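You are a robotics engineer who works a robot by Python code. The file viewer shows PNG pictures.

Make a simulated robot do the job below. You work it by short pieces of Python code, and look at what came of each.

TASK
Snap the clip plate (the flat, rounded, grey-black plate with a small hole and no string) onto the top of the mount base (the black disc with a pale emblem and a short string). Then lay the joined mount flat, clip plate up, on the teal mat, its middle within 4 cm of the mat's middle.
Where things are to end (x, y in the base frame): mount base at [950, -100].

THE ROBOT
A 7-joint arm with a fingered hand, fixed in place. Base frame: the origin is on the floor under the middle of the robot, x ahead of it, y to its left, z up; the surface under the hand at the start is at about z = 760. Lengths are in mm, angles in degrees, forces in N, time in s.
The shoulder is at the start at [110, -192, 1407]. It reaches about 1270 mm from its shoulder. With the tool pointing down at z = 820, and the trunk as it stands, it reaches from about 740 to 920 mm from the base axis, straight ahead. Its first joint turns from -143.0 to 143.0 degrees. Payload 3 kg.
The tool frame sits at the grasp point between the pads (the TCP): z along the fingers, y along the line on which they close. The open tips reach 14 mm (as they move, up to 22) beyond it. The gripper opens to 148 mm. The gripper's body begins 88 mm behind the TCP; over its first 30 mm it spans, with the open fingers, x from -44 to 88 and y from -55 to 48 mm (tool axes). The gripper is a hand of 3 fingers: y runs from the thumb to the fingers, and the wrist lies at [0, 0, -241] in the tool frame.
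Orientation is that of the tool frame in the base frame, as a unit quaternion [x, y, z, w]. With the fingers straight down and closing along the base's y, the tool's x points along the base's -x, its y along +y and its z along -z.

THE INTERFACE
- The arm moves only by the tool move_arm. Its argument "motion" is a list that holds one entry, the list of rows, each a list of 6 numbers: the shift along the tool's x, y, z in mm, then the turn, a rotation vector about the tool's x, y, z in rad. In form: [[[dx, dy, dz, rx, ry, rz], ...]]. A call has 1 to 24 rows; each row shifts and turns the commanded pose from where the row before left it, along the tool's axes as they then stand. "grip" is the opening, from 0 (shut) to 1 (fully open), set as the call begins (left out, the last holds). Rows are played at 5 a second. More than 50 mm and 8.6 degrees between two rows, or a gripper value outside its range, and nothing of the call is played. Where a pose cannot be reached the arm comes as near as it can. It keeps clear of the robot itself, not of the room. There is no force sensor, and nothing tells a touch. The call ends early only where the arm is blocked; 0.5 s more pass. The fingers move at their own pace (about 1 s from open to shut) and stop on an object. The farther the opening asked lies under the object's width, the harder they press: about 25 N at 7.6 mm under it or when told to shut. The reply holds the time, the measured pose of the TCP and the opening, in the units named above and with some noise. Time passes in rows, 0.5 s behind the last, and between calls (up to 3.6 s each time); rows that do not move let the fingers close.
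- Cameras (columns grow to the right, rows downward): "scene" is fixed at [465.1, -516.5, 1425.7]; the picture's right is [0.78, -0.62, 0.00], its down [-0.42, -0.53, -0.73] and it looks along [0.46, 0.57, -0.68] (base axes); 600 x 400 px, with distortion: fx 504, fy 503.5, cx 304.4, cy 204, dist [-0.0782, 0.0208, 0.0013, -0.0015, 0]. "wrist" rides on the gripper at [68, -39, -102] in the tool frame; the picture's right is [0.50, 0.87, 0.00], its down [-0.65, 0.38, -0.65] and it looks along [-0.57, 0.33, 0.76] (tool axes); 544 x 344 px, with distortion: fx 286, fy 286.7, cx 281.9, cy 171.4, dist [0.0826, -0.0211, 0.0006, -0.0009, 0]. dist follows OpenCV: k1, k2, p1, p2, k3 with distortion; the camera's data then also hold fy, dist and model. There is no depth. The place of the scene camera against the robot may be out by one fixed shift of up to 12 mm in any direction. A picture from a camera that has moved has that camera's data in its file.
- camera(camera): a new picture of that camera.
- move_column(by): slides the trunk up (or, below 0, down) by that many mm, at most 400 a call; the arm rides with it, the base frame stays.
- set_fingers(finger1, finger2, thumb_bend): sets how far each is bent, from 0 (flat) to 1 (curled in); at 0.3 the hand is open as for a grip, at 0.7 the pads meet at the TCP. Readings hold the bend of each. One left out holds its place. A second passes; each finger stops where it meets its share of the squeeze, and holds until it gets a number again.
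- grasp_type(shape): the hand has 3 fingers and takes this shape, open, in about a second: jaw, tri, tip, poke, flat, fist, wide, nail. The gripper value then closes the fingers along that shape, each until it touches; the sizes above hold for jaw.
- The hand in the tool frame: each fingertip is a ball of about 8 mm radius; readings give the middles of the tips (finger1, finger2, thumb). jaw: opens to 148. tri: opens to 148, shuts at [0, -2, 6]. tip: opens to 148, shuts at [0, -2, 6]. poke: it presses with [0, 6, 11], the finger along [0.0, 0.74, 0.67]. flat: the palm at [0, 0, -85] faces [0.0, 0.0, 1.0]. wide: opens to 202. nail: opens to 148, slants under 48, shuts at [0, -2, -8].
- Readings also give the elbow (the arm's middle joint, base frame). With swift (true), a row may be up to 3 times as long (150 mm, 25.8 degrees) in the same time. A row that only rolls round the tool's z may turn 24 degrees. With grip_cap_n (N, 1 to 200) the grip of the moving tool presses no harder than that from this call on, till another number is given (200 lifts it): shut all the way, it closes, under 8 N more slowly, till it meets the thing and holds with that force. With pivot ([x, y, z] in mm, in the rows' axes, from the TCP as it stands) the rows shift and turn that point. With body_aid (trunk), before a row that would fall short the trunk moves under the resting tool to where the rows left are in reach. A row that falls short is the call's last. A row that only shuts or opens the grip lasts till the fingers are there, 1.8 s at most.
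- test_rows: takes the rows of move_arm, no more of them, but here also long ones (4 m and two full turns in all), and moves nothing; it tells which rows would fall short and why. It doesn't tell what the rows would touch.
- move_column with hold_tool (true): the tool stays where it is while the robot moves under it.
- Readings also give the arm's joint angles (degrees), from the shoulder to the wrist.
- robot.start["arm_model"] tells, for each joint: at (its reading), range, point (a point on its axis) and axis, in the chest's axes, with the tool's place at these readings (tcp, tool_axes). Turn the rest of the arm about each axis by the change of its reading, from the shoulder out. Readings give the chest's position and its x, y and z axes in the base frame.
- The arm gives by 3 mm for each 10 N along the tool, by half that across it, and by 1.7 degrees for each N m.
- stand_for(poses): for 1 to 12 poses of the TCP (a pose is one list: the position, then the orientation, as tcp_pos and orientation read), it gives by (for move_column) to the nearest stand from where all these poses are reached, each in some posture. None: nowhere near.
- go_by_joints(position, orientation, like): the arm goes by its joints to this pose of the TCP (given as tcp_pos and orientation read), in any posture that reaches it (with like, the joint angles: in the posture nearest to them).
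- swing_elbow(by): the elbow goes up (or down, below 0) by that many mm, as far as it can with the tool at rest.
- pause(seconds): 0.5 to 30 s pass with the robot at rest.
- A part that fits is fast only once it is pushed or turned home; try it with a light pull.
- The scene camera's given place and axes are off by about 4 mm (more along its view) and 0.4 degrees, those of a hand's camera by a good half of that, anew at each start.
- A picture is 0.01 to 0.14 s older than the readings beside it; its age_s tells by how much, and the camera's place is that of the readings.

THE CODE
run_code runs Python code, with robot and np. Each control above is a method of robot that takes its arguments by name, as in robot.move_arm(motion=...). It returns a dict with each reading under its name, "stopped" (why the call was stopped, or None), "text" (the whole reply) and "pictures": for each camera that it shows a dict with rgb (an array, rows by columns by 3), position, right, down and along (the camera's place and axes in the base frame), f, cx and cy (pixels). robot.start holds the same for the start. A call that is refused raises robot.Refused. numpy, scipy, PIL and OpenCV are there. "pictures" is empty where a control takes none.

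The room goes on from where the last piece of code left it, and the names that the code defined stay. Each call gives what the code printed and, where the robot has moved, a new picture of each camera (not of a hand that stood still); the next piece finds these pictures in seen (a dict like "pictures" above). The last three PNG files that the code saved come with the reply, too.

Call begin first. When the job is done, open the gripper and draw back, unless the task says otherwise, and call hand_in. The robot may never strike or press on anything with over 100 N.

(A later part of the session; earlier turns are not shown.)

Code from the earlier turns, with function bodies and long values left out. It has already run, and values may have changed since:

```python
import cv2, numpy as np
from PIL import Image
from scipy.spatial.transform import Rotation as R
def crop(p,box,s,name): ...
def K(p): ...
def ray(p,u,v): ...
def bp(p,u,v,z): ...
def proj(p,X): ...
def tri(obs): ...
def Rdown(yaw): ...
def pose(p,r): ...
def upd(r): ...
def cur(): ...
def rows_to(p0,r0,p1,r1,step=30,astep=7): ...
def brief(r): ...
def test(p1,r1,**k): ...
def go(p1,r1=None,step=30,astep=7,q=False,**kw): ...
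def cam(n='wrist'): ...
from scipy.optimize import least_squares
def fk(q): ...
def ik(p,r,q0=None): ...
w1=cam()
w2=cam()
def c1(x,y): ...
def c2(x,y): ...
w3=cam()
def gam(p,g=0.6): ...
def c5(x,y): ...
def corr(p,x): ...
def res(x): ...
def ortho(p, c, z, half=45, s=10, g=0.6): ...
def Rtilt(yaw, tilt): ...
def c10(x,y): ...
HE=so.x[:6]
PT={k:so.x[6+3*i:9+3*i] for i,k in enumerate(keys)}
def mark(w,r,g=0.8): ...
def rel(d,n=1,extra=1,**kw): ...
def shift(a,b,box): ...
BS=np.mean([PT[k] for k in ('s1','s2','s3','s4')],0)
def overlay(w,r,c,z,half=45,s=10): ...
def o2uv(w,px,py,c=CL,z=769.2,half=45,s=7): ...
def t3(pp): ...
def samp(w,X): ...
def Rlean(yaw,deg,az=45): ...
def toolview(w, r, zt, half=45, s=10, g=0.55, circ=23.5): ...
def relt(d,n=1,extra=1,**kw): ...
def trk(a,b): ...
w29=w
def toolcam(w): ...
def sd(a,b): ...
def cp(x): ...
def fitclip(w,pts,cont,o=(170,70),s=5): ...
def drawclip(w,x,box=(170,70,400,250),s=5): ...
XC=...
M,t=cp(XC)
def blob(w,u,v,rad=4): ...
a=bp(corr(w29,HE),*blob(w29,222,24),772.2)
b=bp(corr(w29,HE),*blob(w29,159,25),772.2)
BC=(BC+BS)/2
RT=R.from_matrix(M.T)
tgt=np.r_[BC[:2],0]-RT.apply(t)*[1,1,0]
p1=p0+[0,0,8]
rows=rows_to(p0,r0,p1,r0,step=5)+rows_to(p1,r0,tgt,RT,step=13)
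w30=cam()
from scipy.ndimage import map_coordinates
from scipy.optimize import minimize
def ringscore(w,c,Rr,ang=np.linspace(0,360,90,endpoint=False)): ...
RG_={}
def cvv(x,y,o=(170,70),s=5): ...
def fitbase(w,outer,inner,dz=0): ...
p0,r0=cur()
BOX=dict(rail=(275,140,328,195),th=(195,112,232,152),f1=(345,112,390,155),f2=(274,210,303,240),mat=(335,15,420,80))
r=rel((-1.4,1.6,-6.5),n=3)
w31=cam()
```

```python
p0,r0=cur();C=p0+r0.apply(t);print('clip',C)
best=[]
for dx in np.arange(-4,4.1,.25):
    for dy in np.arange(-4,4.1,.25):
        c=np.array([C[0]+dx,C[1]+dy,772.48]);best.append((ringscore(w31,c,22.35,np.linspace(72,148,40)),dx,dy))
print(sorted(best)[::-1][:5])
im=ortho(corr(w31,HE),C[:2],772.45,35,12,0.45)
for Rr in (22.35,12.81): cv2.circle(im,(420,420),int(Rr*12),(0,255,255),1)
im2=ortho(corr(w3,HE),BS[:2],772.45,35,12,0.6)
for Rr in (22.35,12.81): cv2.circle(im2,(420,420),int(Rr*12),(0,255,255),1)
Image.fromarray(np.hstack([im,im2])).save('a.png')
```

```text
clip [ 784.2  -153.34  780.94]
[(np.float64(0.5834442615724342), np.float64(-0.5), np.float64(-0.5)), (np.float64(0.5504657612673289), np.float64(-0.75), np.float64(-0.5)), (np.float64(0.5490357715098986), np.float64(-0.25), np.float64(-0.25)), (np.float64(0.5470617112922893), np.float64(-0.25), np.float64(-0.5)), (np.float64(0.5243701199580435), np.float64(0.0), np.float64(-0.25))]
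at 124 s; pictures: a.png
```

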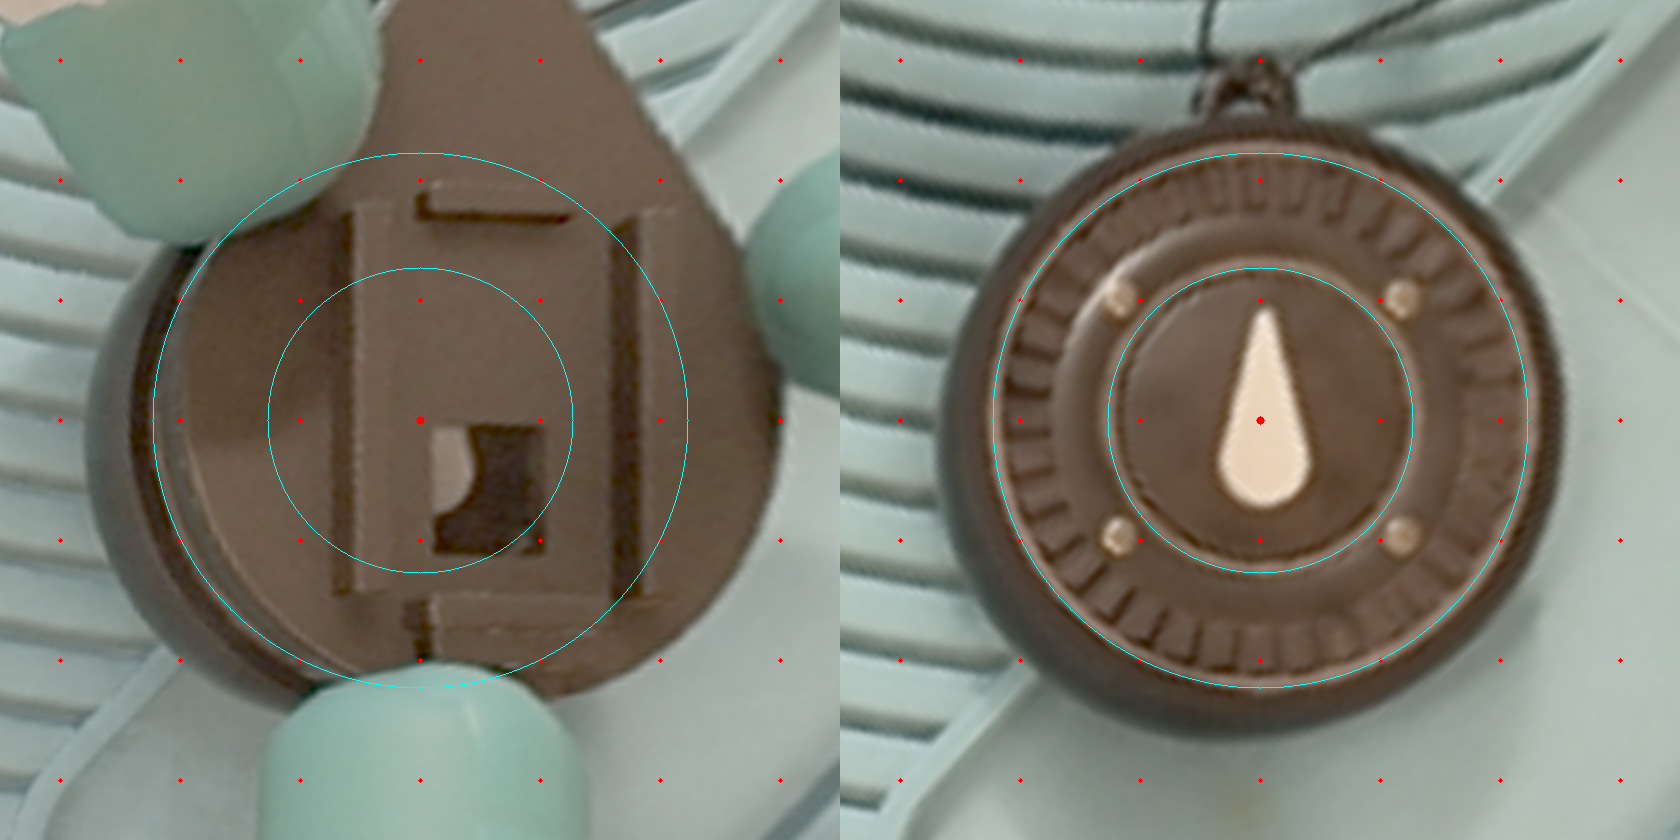

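```python
BOX['base']=(262,88,312,108)
wa=w31
for d in ((-0.3,-0.3,-2.5),(0,0,-1.5),(0,0,-1.5)):
    r=rel(d);w=cam();trk(wa,w);wa=w
w32=w
Image.fromarray(drawclip(w32,XC)).save('a.png')
```

```text
[ 785.  -152.3  776. ] [-102.33   -0.75    0.9 ] w 45.7 [[25.2, 13.2, -7.6], [-25.6, 14.4, -9.9], [-0.1, -31.7, -8.2]] None
    {'rail': [0.1, 0.3], 'th': [-0.0, 0.0], 'f1': [0.0, -0.1], 'f2': [0.0, 0.1], 'mat': [1.4, 1.0], 'base': [0.3, 1.4]}
[ 783.  -151.8  775.2] [-102.33   -0.82    0.81] w 46.1 [[25.2, 13.0, -9.5], [-25.6, 14.4, -9.9], [-0.1, -31.7, -8.2]] None
    {'rail': [0.1, 0.1], 'th': [-0.3, -0.2], 'f1': [0.1, -0.3], 'f2': [-0.0, 0.3], 'mat': [3.2, 0.5], 'base': [2.5, 0.8]}
[ 785.5 -152.2  773.8] [-102.17   -0.75    0.9 ] w 46.3 [[24.7, 13.9, -9.3], [-26.2, 13.6, -9.3], [-0.1, -31.7, -8.2]] None
    {'rail': [-1.0, 1.4], 'th': [-0.5, -0.3], 'f1': [1.0, 1.7], 'f2': [-1.9, 0.4], 'mat': [-0.8, 0.7], 'base': [-1.7, 1.6]}
at 126 s; pictures: scene, wrist, a.png
```

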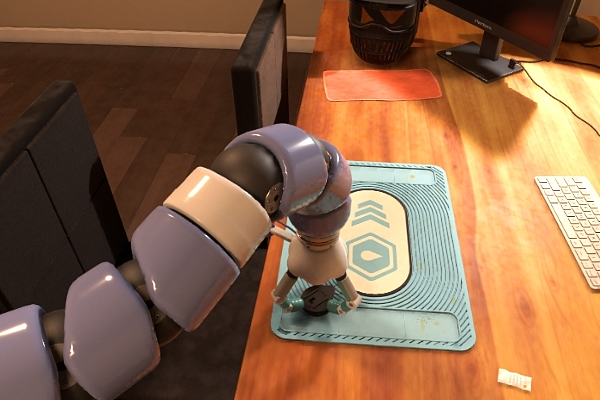

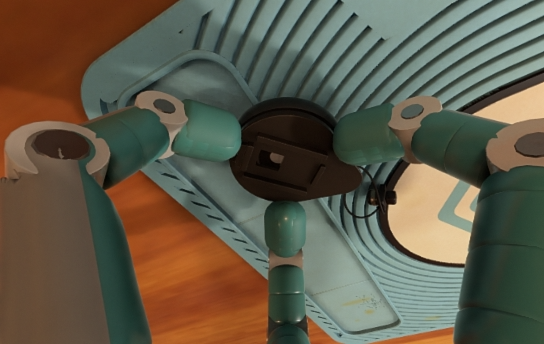

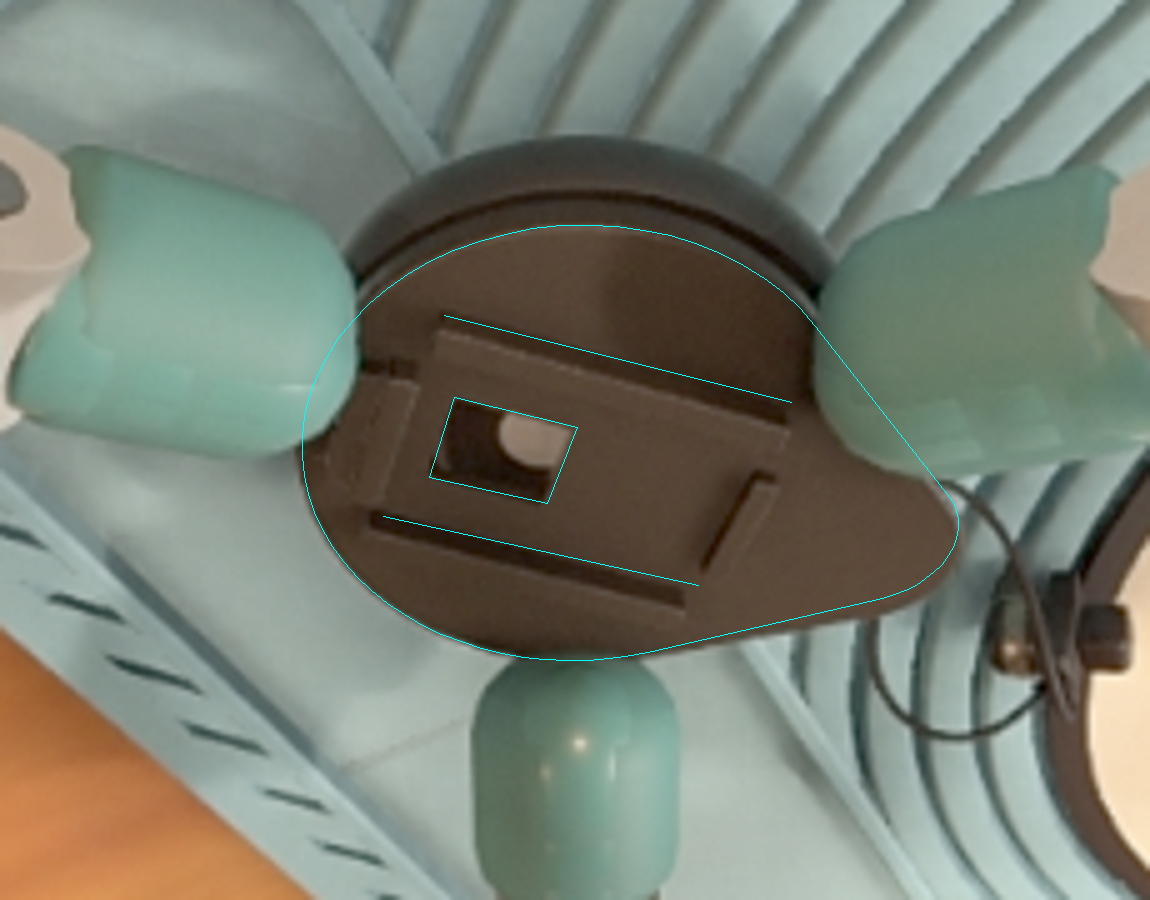

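```python
ims=[]
for i in range(4):
    r=rel((0,0,-1.5));w=cam();trk(wa,w);wa=w;ims.append(cv2.resize(gam(w,0.5)[75:235,200:390],None,fx=4,fy=4,interpolation=cv2.INTER_CUBIC))
w33=w
Image.fromarray(np.vstack([np.hstack(ims[:2]),np.hstack(ims[2:])])).save('a.png')
```

```text
[ 785.7 -152.5  773.3] [-102.17   -0.75    0.9 ] w 46.4 [[24.9, 12.3, -9.9], [-26.2, 13.6, -9.3], [-0.1, -31.7, -8.2]] None
    {'rail': [-0.1, 0.5], 'th': [-0.7, -0.2], 'f1': [0.2, -1.0], 'f2': [-0.3, 0.4], 'mat': [0.3, -0.7], 'base': [-0.5, -0.1]}
[ 786.4 -153.3  773.2] [-102.17   -0.82    0.81] w 46.8 [[25.2, 13.8, -9.1], [-25.3, 12.8, -10.7], [-0.1, -31.7, -8.2]] None
    {'rail': [0.8, 1.8], 'th': [0.4, 0.8], 'f1': [0.2, -0.7], 'f2': [0.4, 1.1], 'mat': [1.2, -0.1], 'base': [0.4, 0.3]}
[ 786.4 -153.3  773. ] [-102.17   -0.82    0.81] w 47.1 [[25.2, 13.8, -9.1], [-25.3, 12.8, -10.7], [0.5, -31.2, -8.8]] None
    {'rail': [0.3, 0.4], 'th': [-0.1, 0.3], 'f1': [0.3, -0.2], 'f2': [0.2, 0.7], 'mat': [0.0, 0.2], 'base': [0.0, 0.3]}
[ 785.7 -153.7  772. ] [-102.33   -1.13    0.61] w 47.5 [[26.0, 12.6, -9.4], [-26.9, 12.6, -10.7], [0.5, -31.2, -8.8]] None
    {'rail': [-0.1, 0.6], 'th': [-0.7, -0.1], 'f1': [-0.1, -0.2], 'f2': [-0.1, 1.0], 'mat': [-0.5, 0.6], 'base': [-0.7, 0.3]}
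at 129 s; pictures: scene, wrist, a.png
```

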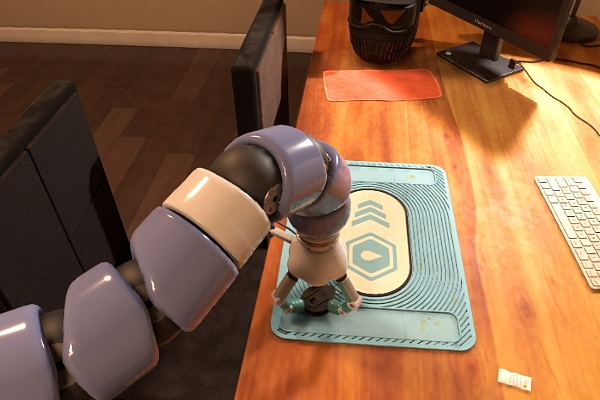

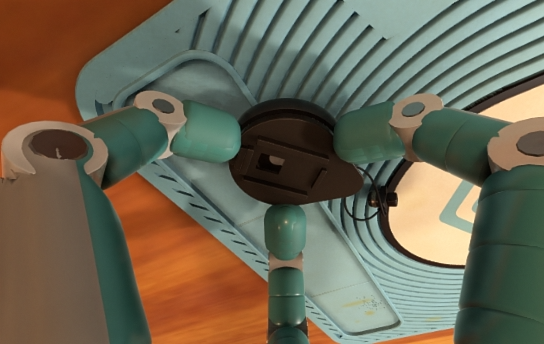

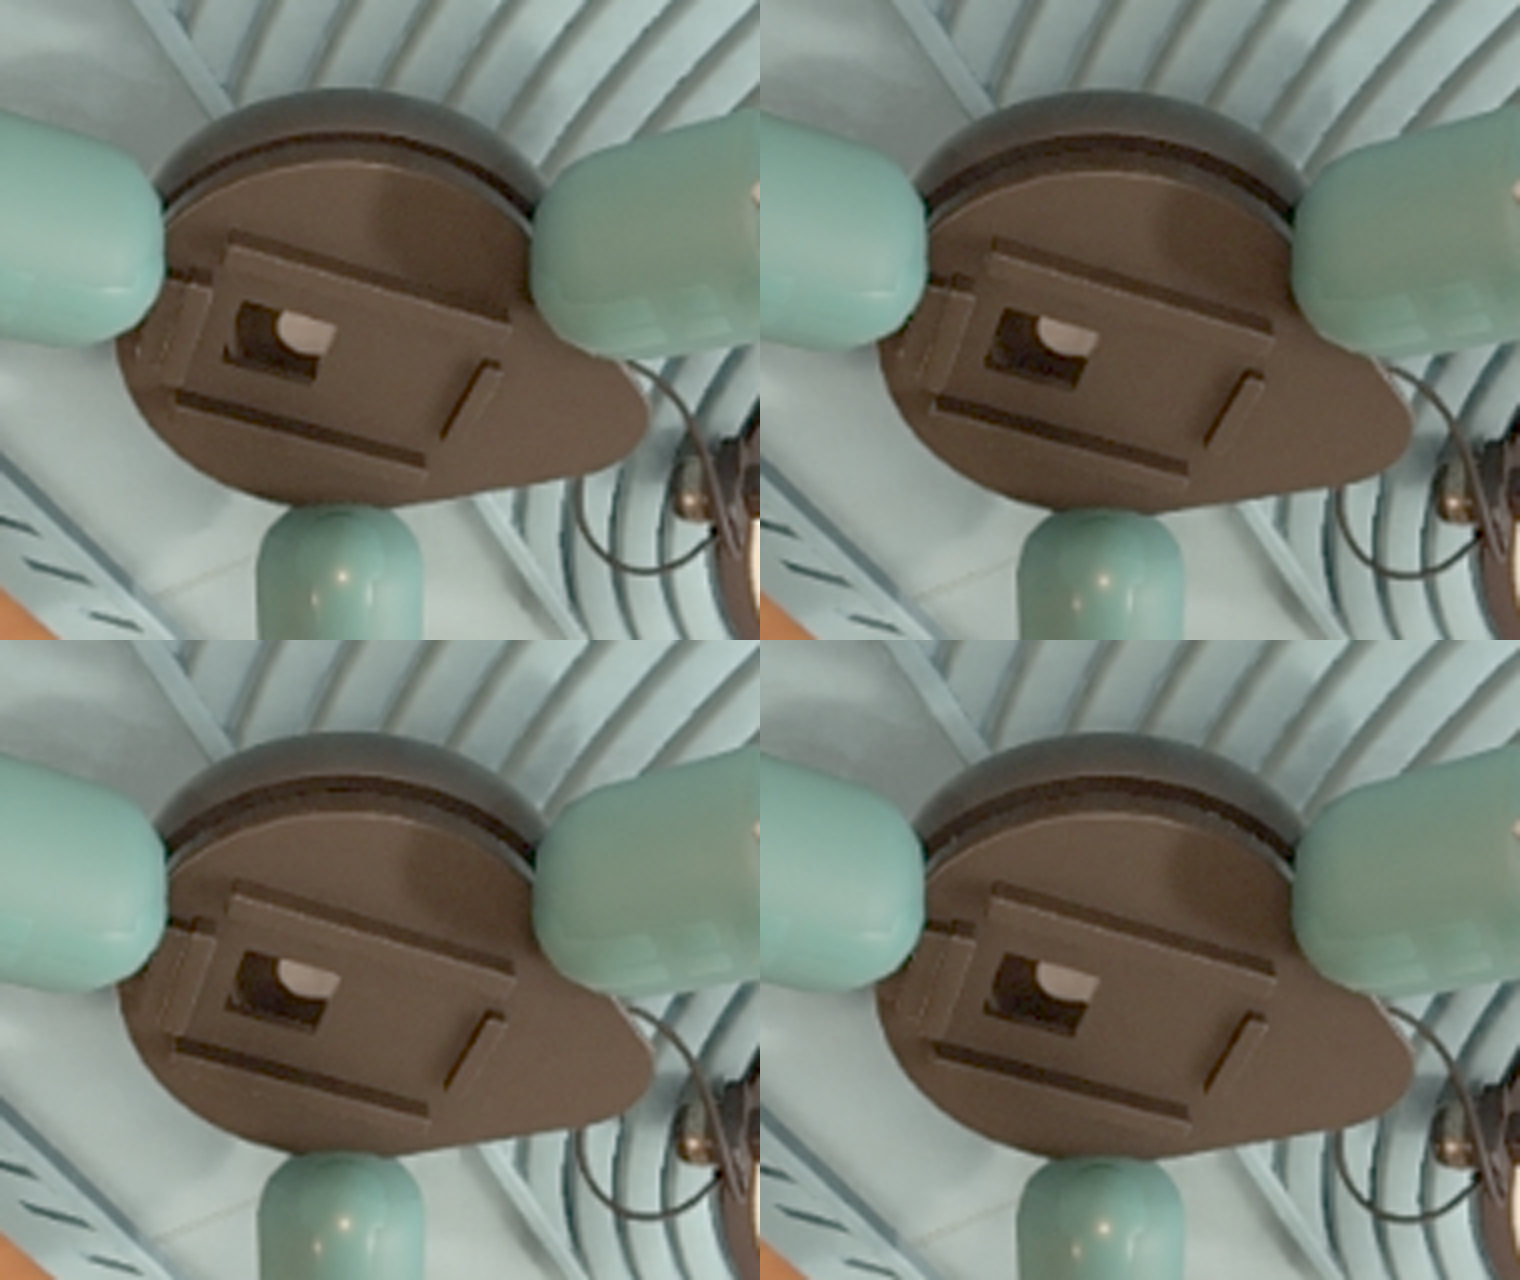

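```python
ims=[]
for d in (4,3,2.5,2.5):
    r=rel((0,0,d),n=2);w=cam();trk(wa,w);wa=w;ims.append(cv2.resize(gam(w,0.5)[75:235,200:390],None,fx=4,fy=4,interpolation=cv2.INTER_CUBIC))
w34=w
Image.fromarray(np.vstack([np.hstack(ims[:2]),np.hstack(ims[2:])])).save('a.png')
```

```text
[ 784.  -153.   773.4] [-102.33   -0.89    0.72] w 47.0 [[25.8, 14.0, -8.9], [-26.4, 12.3, -10.4], [0.5, -31.2, -8.8]] None
    {'rail': [0.7, -0.8], 'th': [1.0, 0.3], 'f1': [0.2, 0.2], 'f2': [0.7, -1.1], 'mat': [0.7, -0.7], 'base': [1.0, -0.5]}
[ 784.9 -153.   773.1] [-102.33   -0.89    0.72] w 46.9 [[25.8, 14.0, -8.9], [-26.4, 13.9, -9.0], [0.4, -29.6, -9.3]] None
    {'rail': [0.5, -0.9], 'th': [0.9, 0.4], 'f1': [0.1, -0.0], 'f2': [0.3, -1.2], 'mat': [0.6, -0.7], 'base': [0.8, -0.6]}
[ 784.2 -152.8  775.2] [-102.33   -0.75    0.9 ] w 42.7 [[24.9, 13.8, -8.6], [-25.8, 14.7, -8.5], [0.0, -29.1, -8.6]] None
    {'rail': [0.5, -1.0], 'th': [2.0, 1.3], 'f1': [-0.9, 0.0], 'f2': [1.1, -1.4], 'mat': [-0.9, 0.3], 'base': [0.3, -0.1]}
[ 784.8 -152.6  777.1] [-102.33   -0.75    0.9 ] w 41.7 [[25.6, 14.0, -8.3], [-25.8, 14.7, -8.5], [-0.2, -29.1, -7.4]] None
    {'rail': [0.0, -0.4], 'th': [0.8, -0.4], 'f1': [0.0, 0.8], 'f2': [-0.1, -0.3], 'mat': [-3.0, -1.5], 'base': [-2.0, -0.1]}
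at 132 s; pictures: scene, wrist, a.png
```

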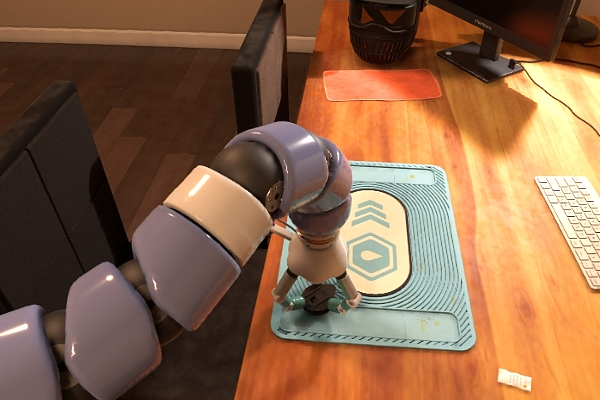

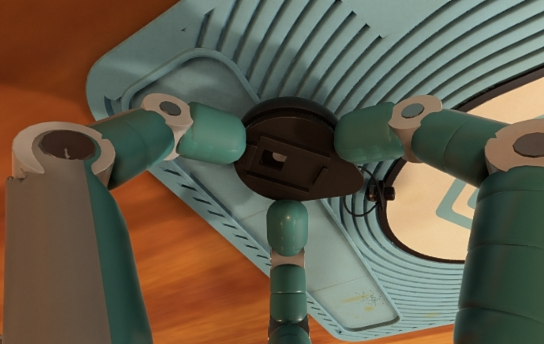

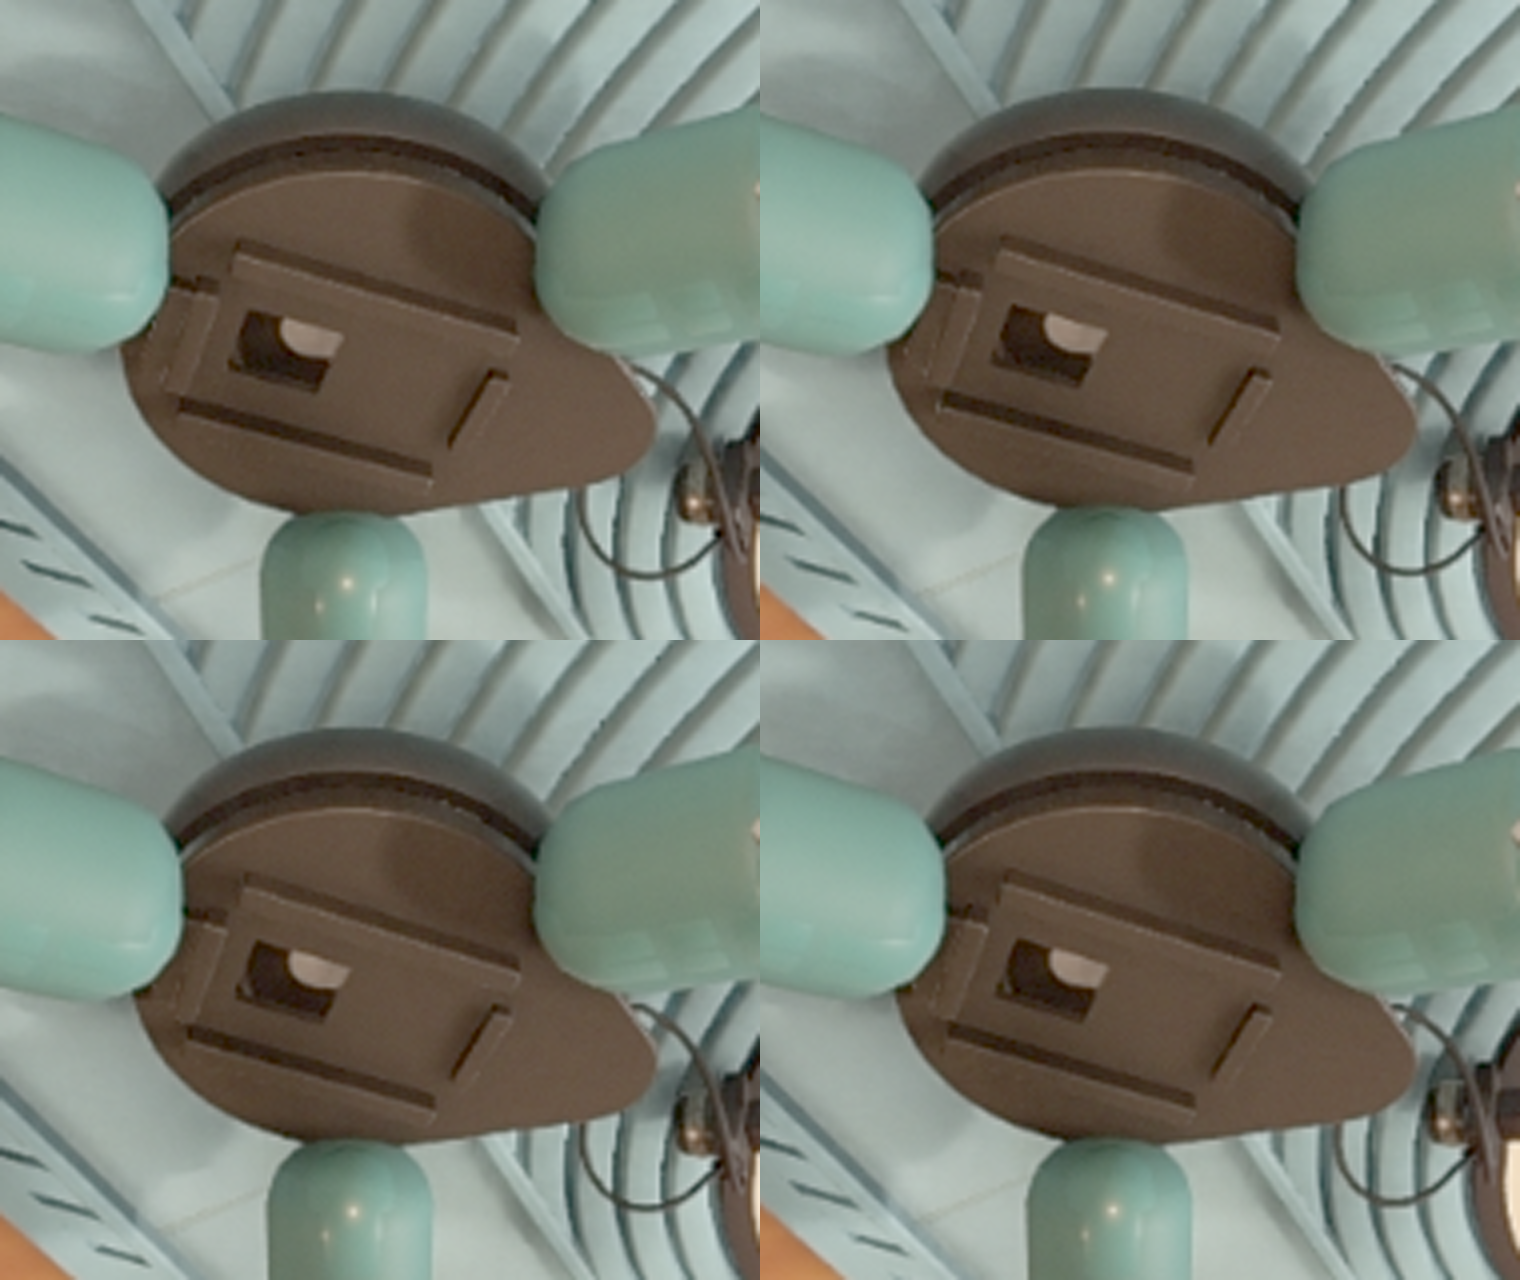

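```python
r=rel((0,0,4),n=2);w35=cam();trk(w34,w35)
r=rel((0,0,-6.5),n=3);w36=cam();trk(w35,w36)
Image.fromarray(np.hstack([cv2.resize(gam(w,0.5)[60:245,200:410],None,fx=4,fy=4,interpolation=cv2.INTER_CUBIC) for w in (w35,w36)])).save('a.png')
```

```text
[ 785.1 -153.1  780.4] [-102.33   -0.75    0.9 ] w 41.7 [[25.6, 14.0, -8.3], [-25.8, 14.7, -8.5], [-0.2, -29.1, -7.4]] None
    {'rail': [-0.0, -0.0], 'th': [-0.0, -0.0], 'f1': [-0.1, 0.2], 'f2': [-0.0, -0.0], 'mat': [-1.5, -4.3], 'base': [-1.5, 0.4]}
[ 785.  -153.4  775.8] [-102.33   -0.75    0.9 ] w 41.7 [[25.6, 14.0, -8.3], [-25.8, 14.7, -8.5], [0.0, -29.0, -9.4]] None
    {'rail': [0.1, 0.2], 'th': [0.2, 0.1], 'f1': [0.2, 0.2], 'f2': [0.0, 0.1], 'mat': [2.0, 4.6], 'base': [1.9, -0.5]}
at 133 s; pictures: scene, wrist, a.png
```

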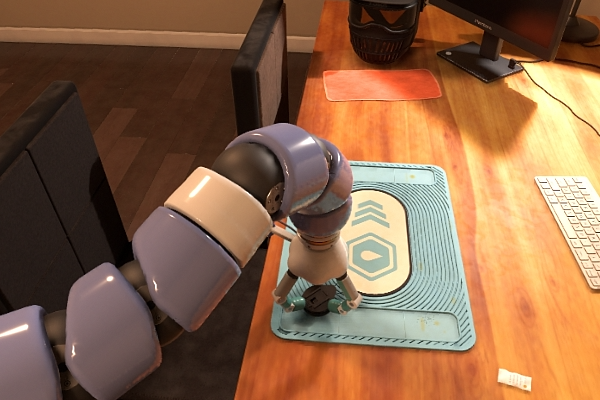

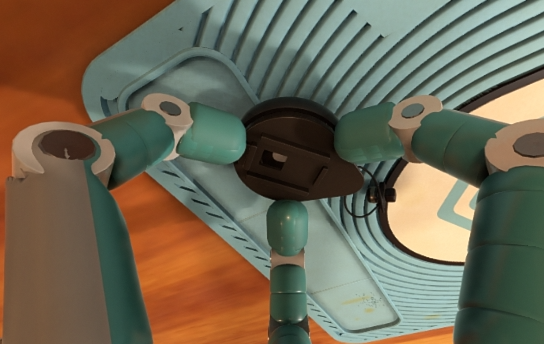

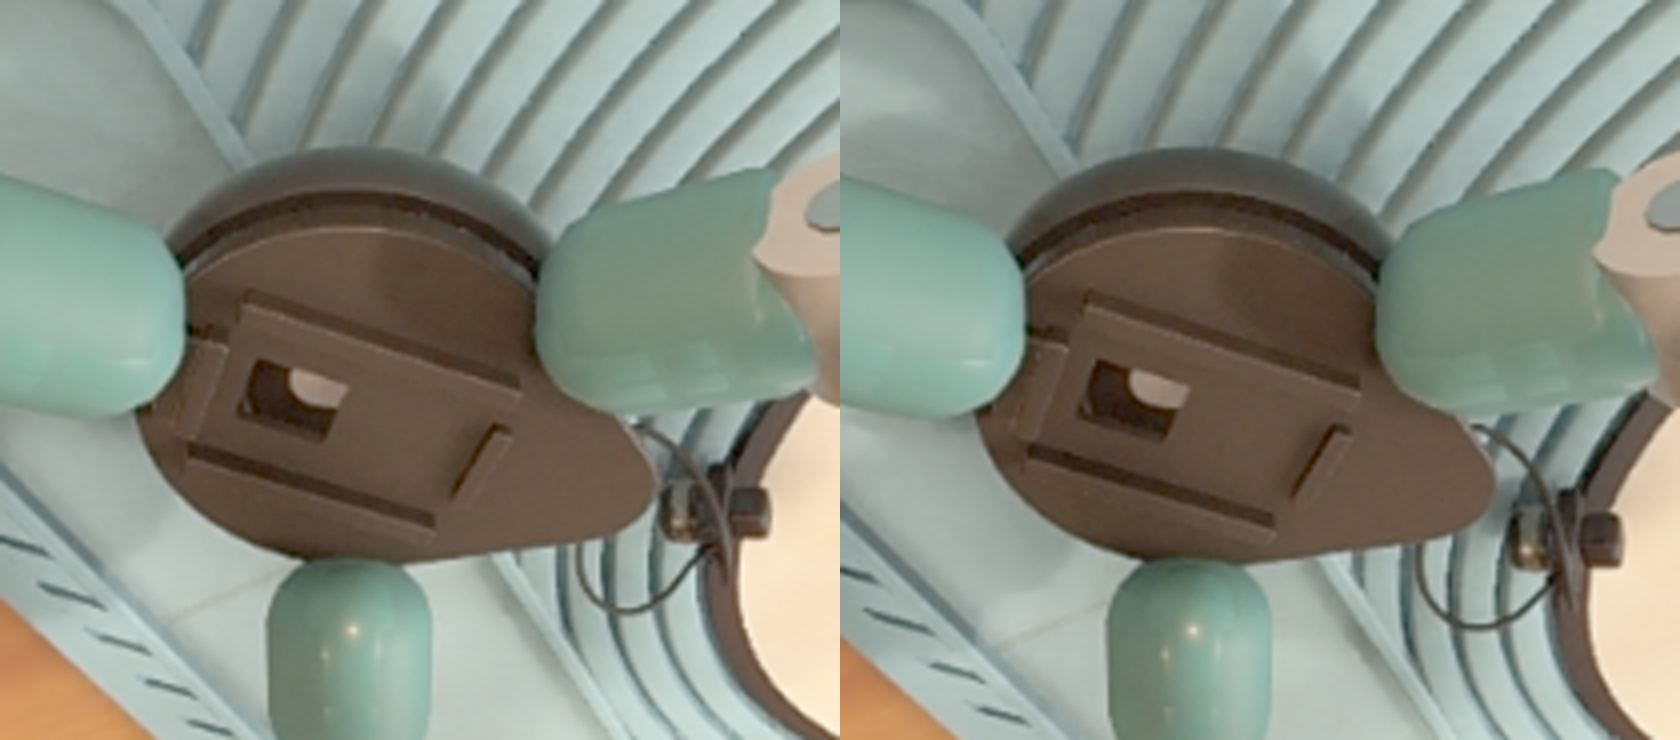

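```python
r=rel((0,0,-1.2))
r=rel((0,0,0),extra=3,grip=0.37)
r=rel((0,0,30),n=5)
r=go((787,-148,815),Rdown(-90),grip=1.0,grip_cap_n=200)
r=upd(robot.pause(seconds=0.5));w37=cam()
crop(gam(w37,0.5),(200,40,380,190),6,'a.png')
Image.fromarray(ortho(corr(w37,HE),BS,776.5,65,7,0.5)).save('b.png')
```

```text
[ 784.6 -153.3  775.7] [-102.33   -0.75    0.9 ] w 41.7 [[25.6, 14.0, -8.3], [-25.8, 14.7, -8.5], [0.0, -29.0, -9.4]] None
[ 785.4 -152.7  774. ] [-102.33   -0.75    0.9 ] w 54.8 [[30.7, 17.8, -4.4], [-30.3, 18.6, -4.2], [0.7, -36.2, -3.7]] None
[ 785.3 -152.9  804. ] [-102.33   -0.75    0.9 ] w 54.8 [[30.7, 17.8, -4.4], [-30.3, 18.6, -4.2], [0.7, -36.2, -3.7]] None
t 138.1 p [ 787.  -147.8  815.2] ypr [-90.     0.32   0.16] w 144.5 stop None J [-37.2, 12.4, 30.4, 16.9, 49.8, -38.1, 15.8] chestz 1375.7
at 139 s; pictures: scene, wrist, a.png, b.png
```

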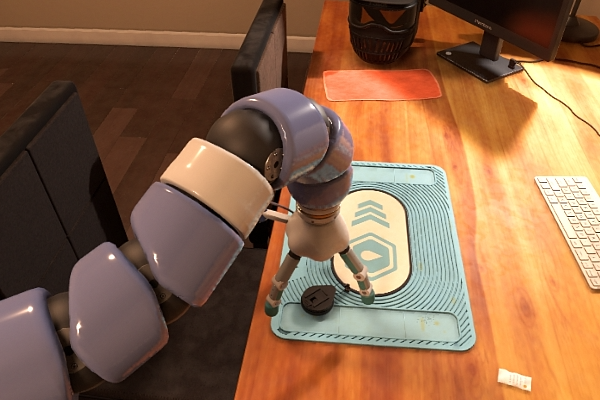

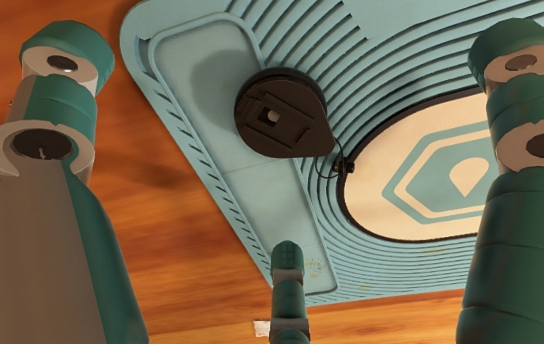

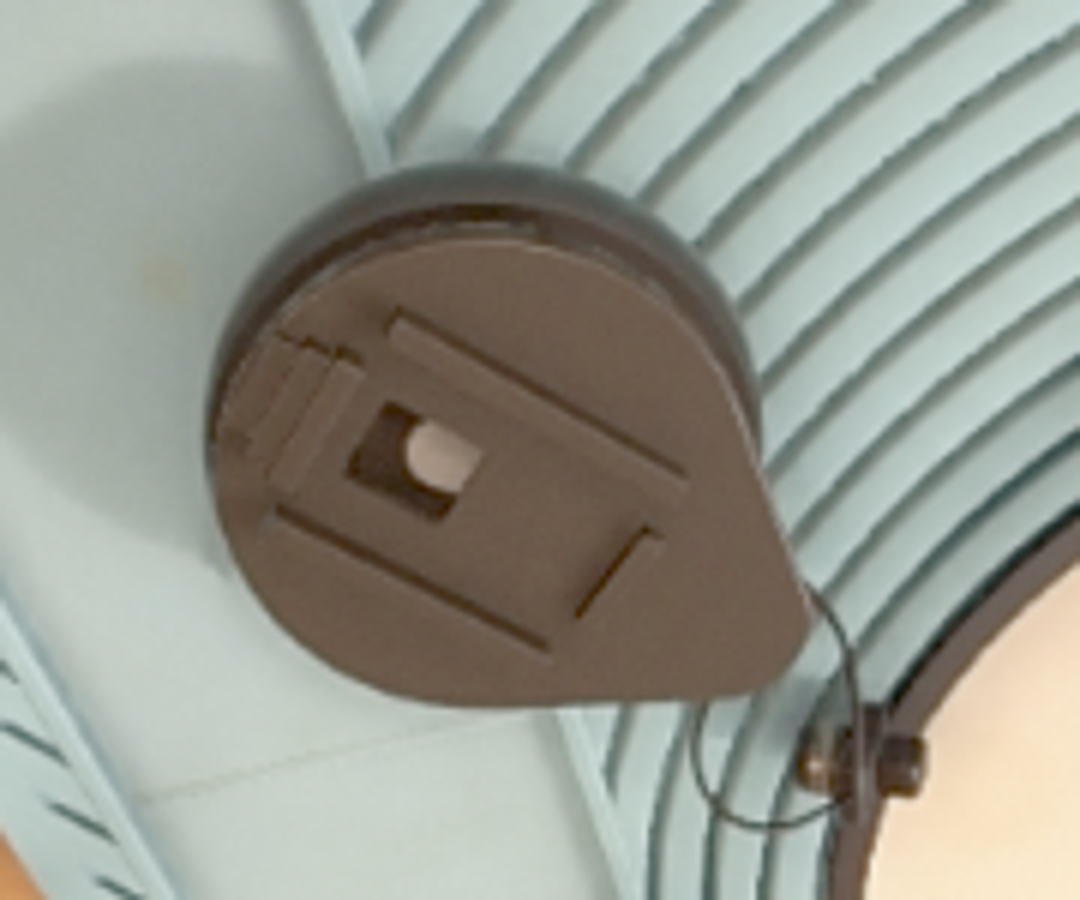

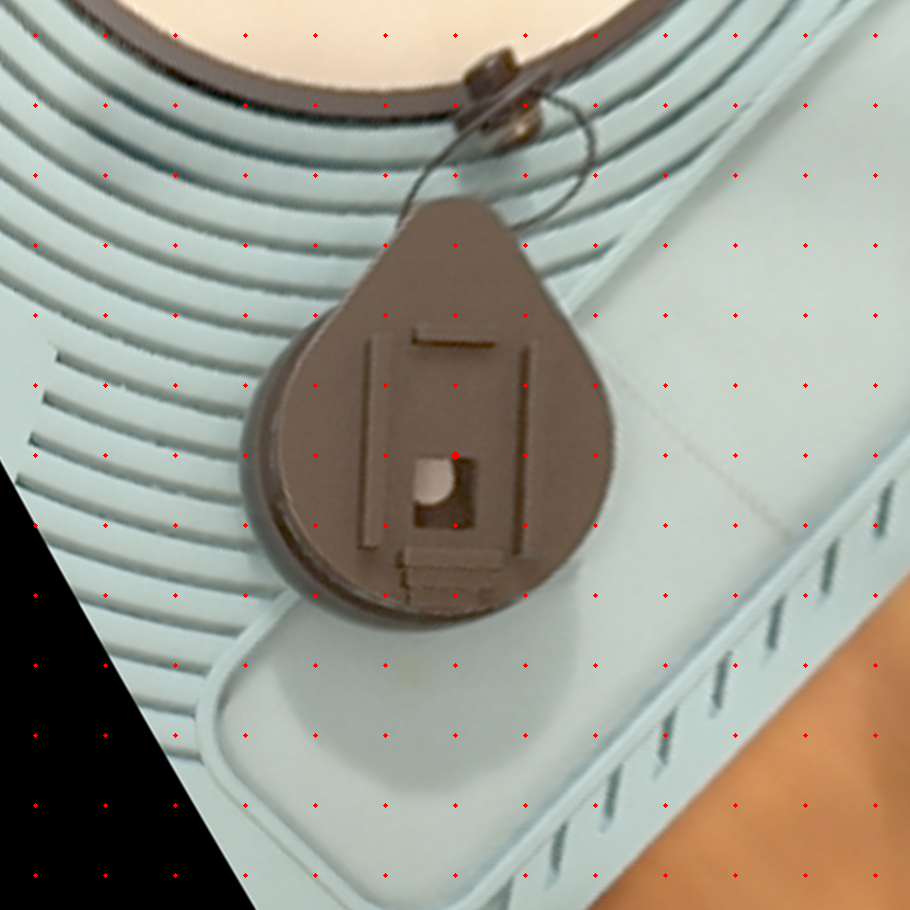

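```python
r=upd(robot.grasp_type(shape='jaw'))
MC=np.array([785.0,-153.2])
r=go((*MC,797),Rdown(-91),step=8,grip=0.43)
r=upd(robot.pause(seconds=0.5));brief(r);print(r['fingertips'])
w38=cam()
Image.fromarray(toolview(w38,r,r['tcp_pos'][2]-776.5,circ=23.7)).save('a.png')
for p in [(950,-100,780),(950,-100,800),(940,-103,780),(870,-125,800)]:
    print(p,robot.stand_for(poses=[pose(p,Rdown(-91))])['text'])
test((950,-100,800),Rdown(-91),step=12)
```

```text
t 140.7 p [ 786.2 -152.7  796.6] ypr [-90.49  -0.08  -0.08] w 89.4 stop None J [-37.1, 11.9, 30.0, 16.7, 49.3, -37.3, 16.0] chestz 1375.7
t 141.2 p [ 786.2 -152.7  796.8] ypr [-90.49  -0.08  -0.08] w 65.1 stop None J [-37.1, 11.9, 30.0, 16.7, 49.3, -37.3, 16.0] chestz 1375.7
[[29.4, 16.9, 5.1], [-30.6, 17.9, 5.2], [-0.1, -43.8, 6.1]]
(950, -100, 780) by: -300.0
(950, -100, 800) by: -300.0
(940, -103, 780) by: -400.0
(870, -125, 800) by: -100.0
would fall short: row 14, 15 (row 14: the arm can't take that pose from this posture; short by 11.0 mm and 0.0 degrees; the last pose is in reach with the trunk moved by -150.0 mm; with body_aid the robot looks for a place from which the rows are in reach)
fingertips at the last pose, as now bent (base frame): [[967.0, -71.0, 795.0], [967.0, -132.0, 795.0], [905.0, -100.0, 794.0]]
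at 141 s; pictures: scene, wrist, a.png
```

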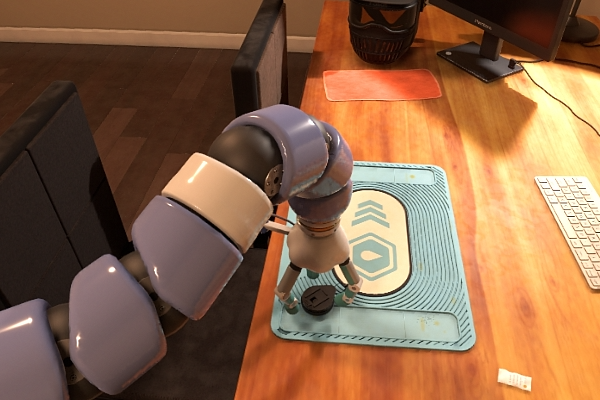

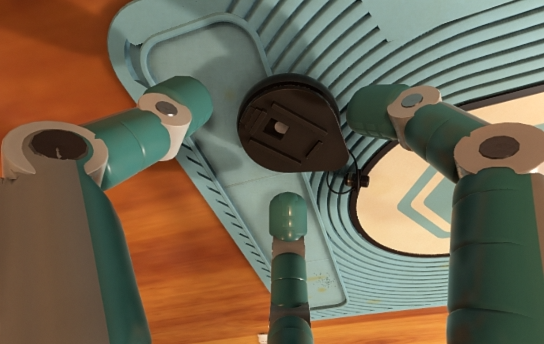

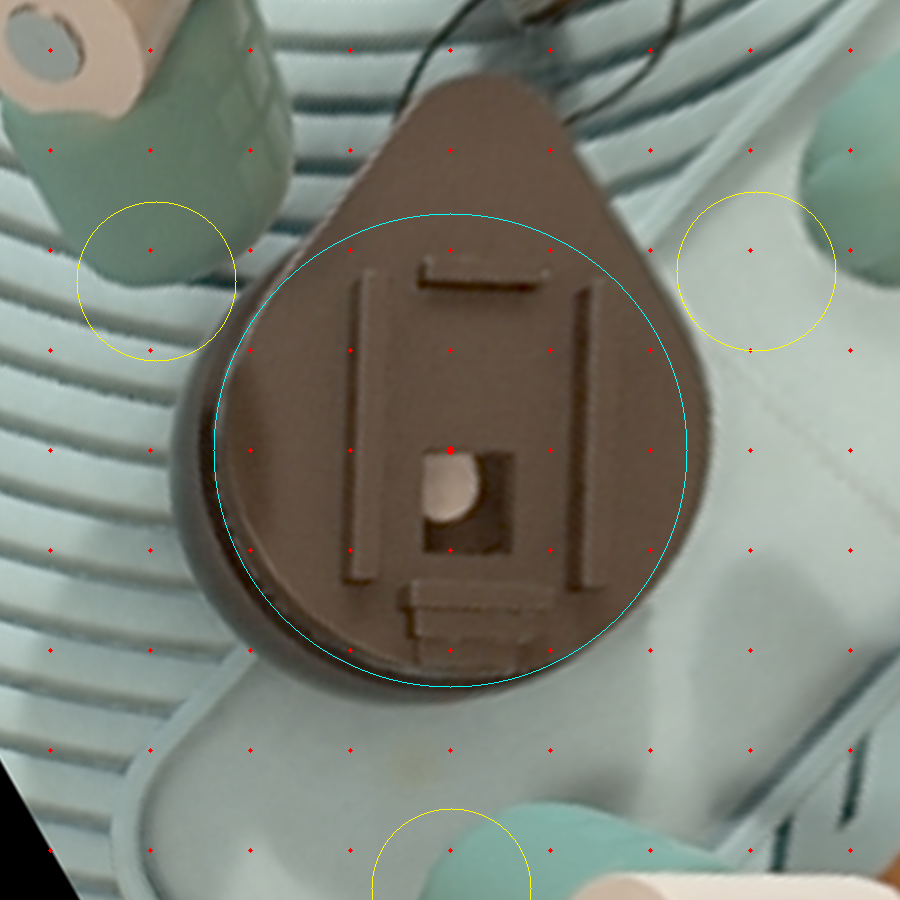

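```python
r=upd(robot.pause(seconds=1));print(r['fingertips'])
r=rel((0.3,-0.3,-9),n=2)
w39=cam();crop(gam(w39,0.5),(170,60,400,240),5,'a.png')
Image.fromarray(toolview(w39,r,r['tcp_pos'][2]-777.5,circ=23.7)).save('b.png')
```

```text
[[33.6, 19.0, 5.7], [-33.8, 20.2, 5.5], [-0.1, -38.8, 6.0]]
[ 784.2 -153.7  787.2] [-90.4   -0.08  -0.08] w 63.1 [[33.6, 19.0, 5.7], [-33.8, 20.2, 5.5], [-0.1, -38.8, 6.0]] None
at 143 s; pictures: scene, wrist, a.png, b.png
```

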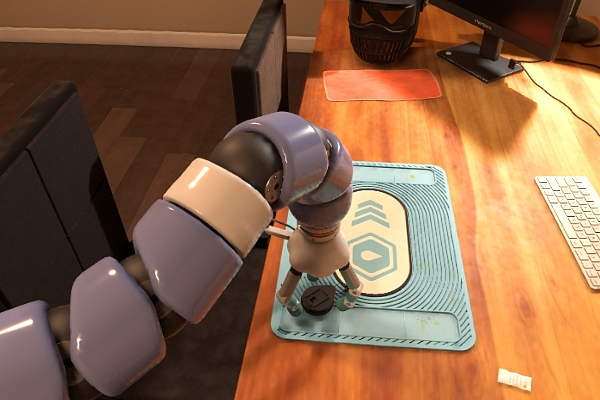

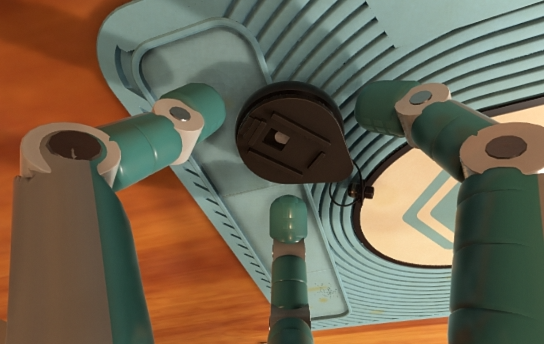

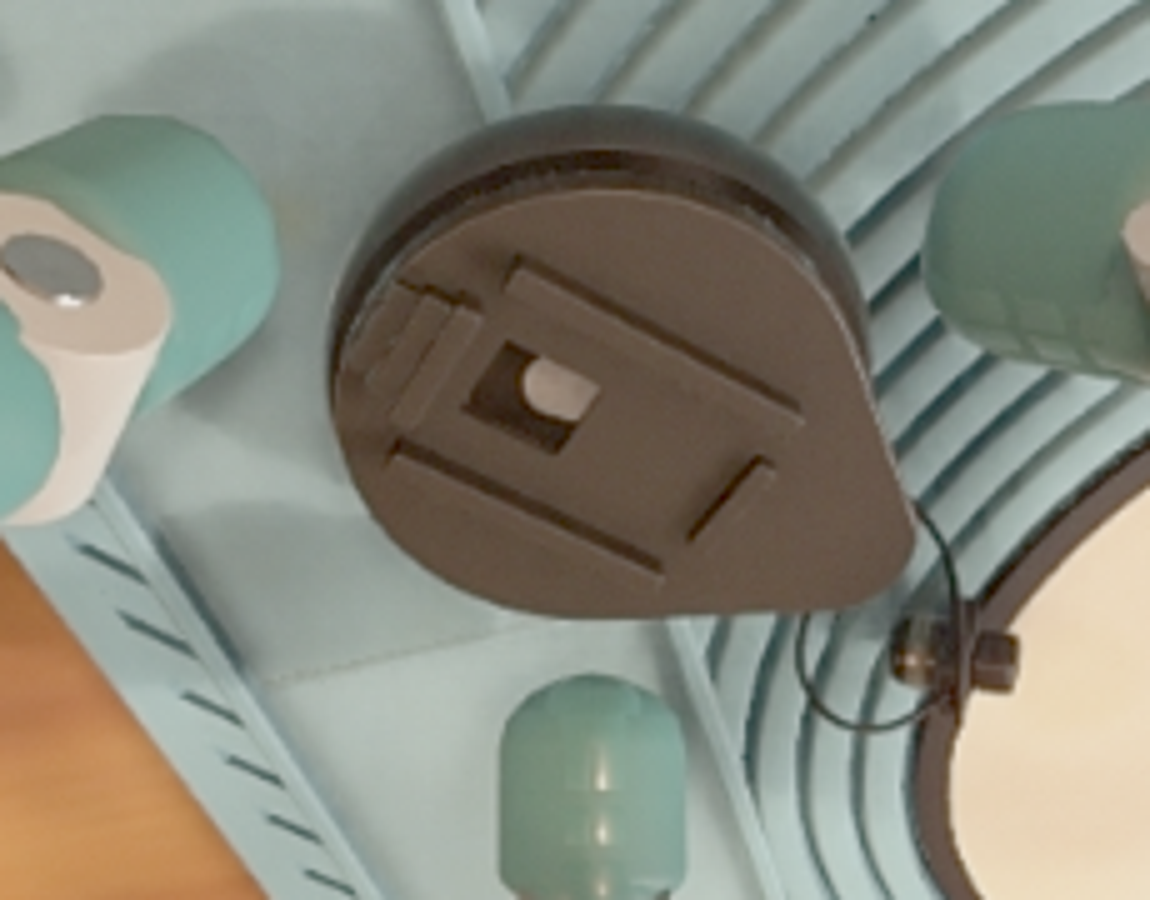

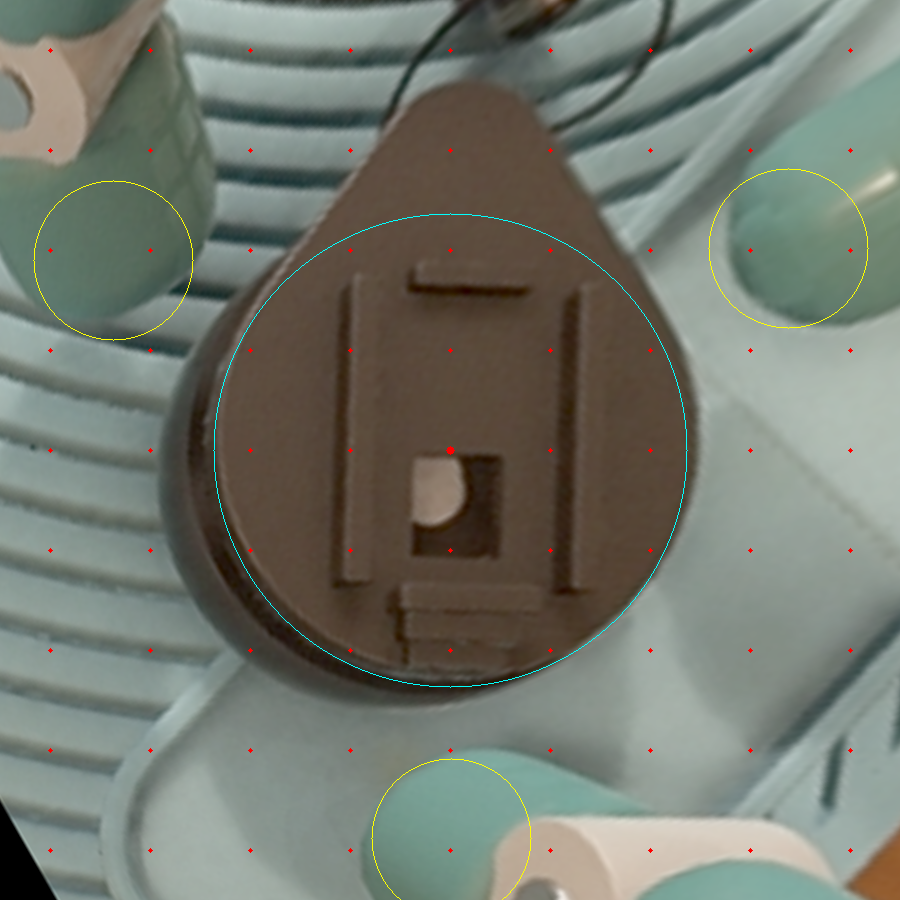

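```python
r=rel((1.2,-0.5,-7.5),n=3)
r=rel((0,0,0),extra=6,grip=0.0,grip_cap_n=10)
w40=cam()
BOX=dict(rail=(255,125,325,185),rim=(262,88,312,110),f2=(274,200,303,235),mat=(335,10,420,70))
r=rel((0,0,8),n=3);w41=cam();trk(w40,w41)
r=upd(robot.pause(seconds=2));w42=cam();trk(w41,w42)
Image.fromarray(np.hstack([cv2.resize(gam(w,0.5)[60:245,190:400],None,fx=4,fy=4,interpolation=cv2.INTER_CUBIC) for w in (w40,w42)])).save('a.png')
```

```text
[ 786.2 -152.8  780.1] [-90.4   -0.08  -0.08] w 63.1 [[33.6, 19.0, 5.7], [-33.8, 20.2, 5.5], [-0.1, -38.8, 6.0]] None
[ 786.  -153.3  780.5] [-90.4   -0.08  -0.08] w 48.6 [[26.8, 16.0, 5.4], [-27.1, 15.3, 4.4], [0.0, -31.2, 5.5]] None
[ 786.1 -154.2  788.9] [-90.49  -0.24   0.08] w 42.8 [[23.2, 14.0, 5.2], [-23.2, 14.6, 6.0], [-0.6, -26.2, 5.0]] None
    {'rail': [1.7, -4.9], 'rim': [3.7, -4.2], 'f2': [1.7, -4.2], 'mat': [-5.0, -6.8]}
    {'rail': [0.1, -0.0], 'rim': [-0.1, 0.2], 'f2': [-0.3, 0.1], 'mat': [0.0, 0.7]}
at 150 s; pictures: scene, wrist, a.png
```

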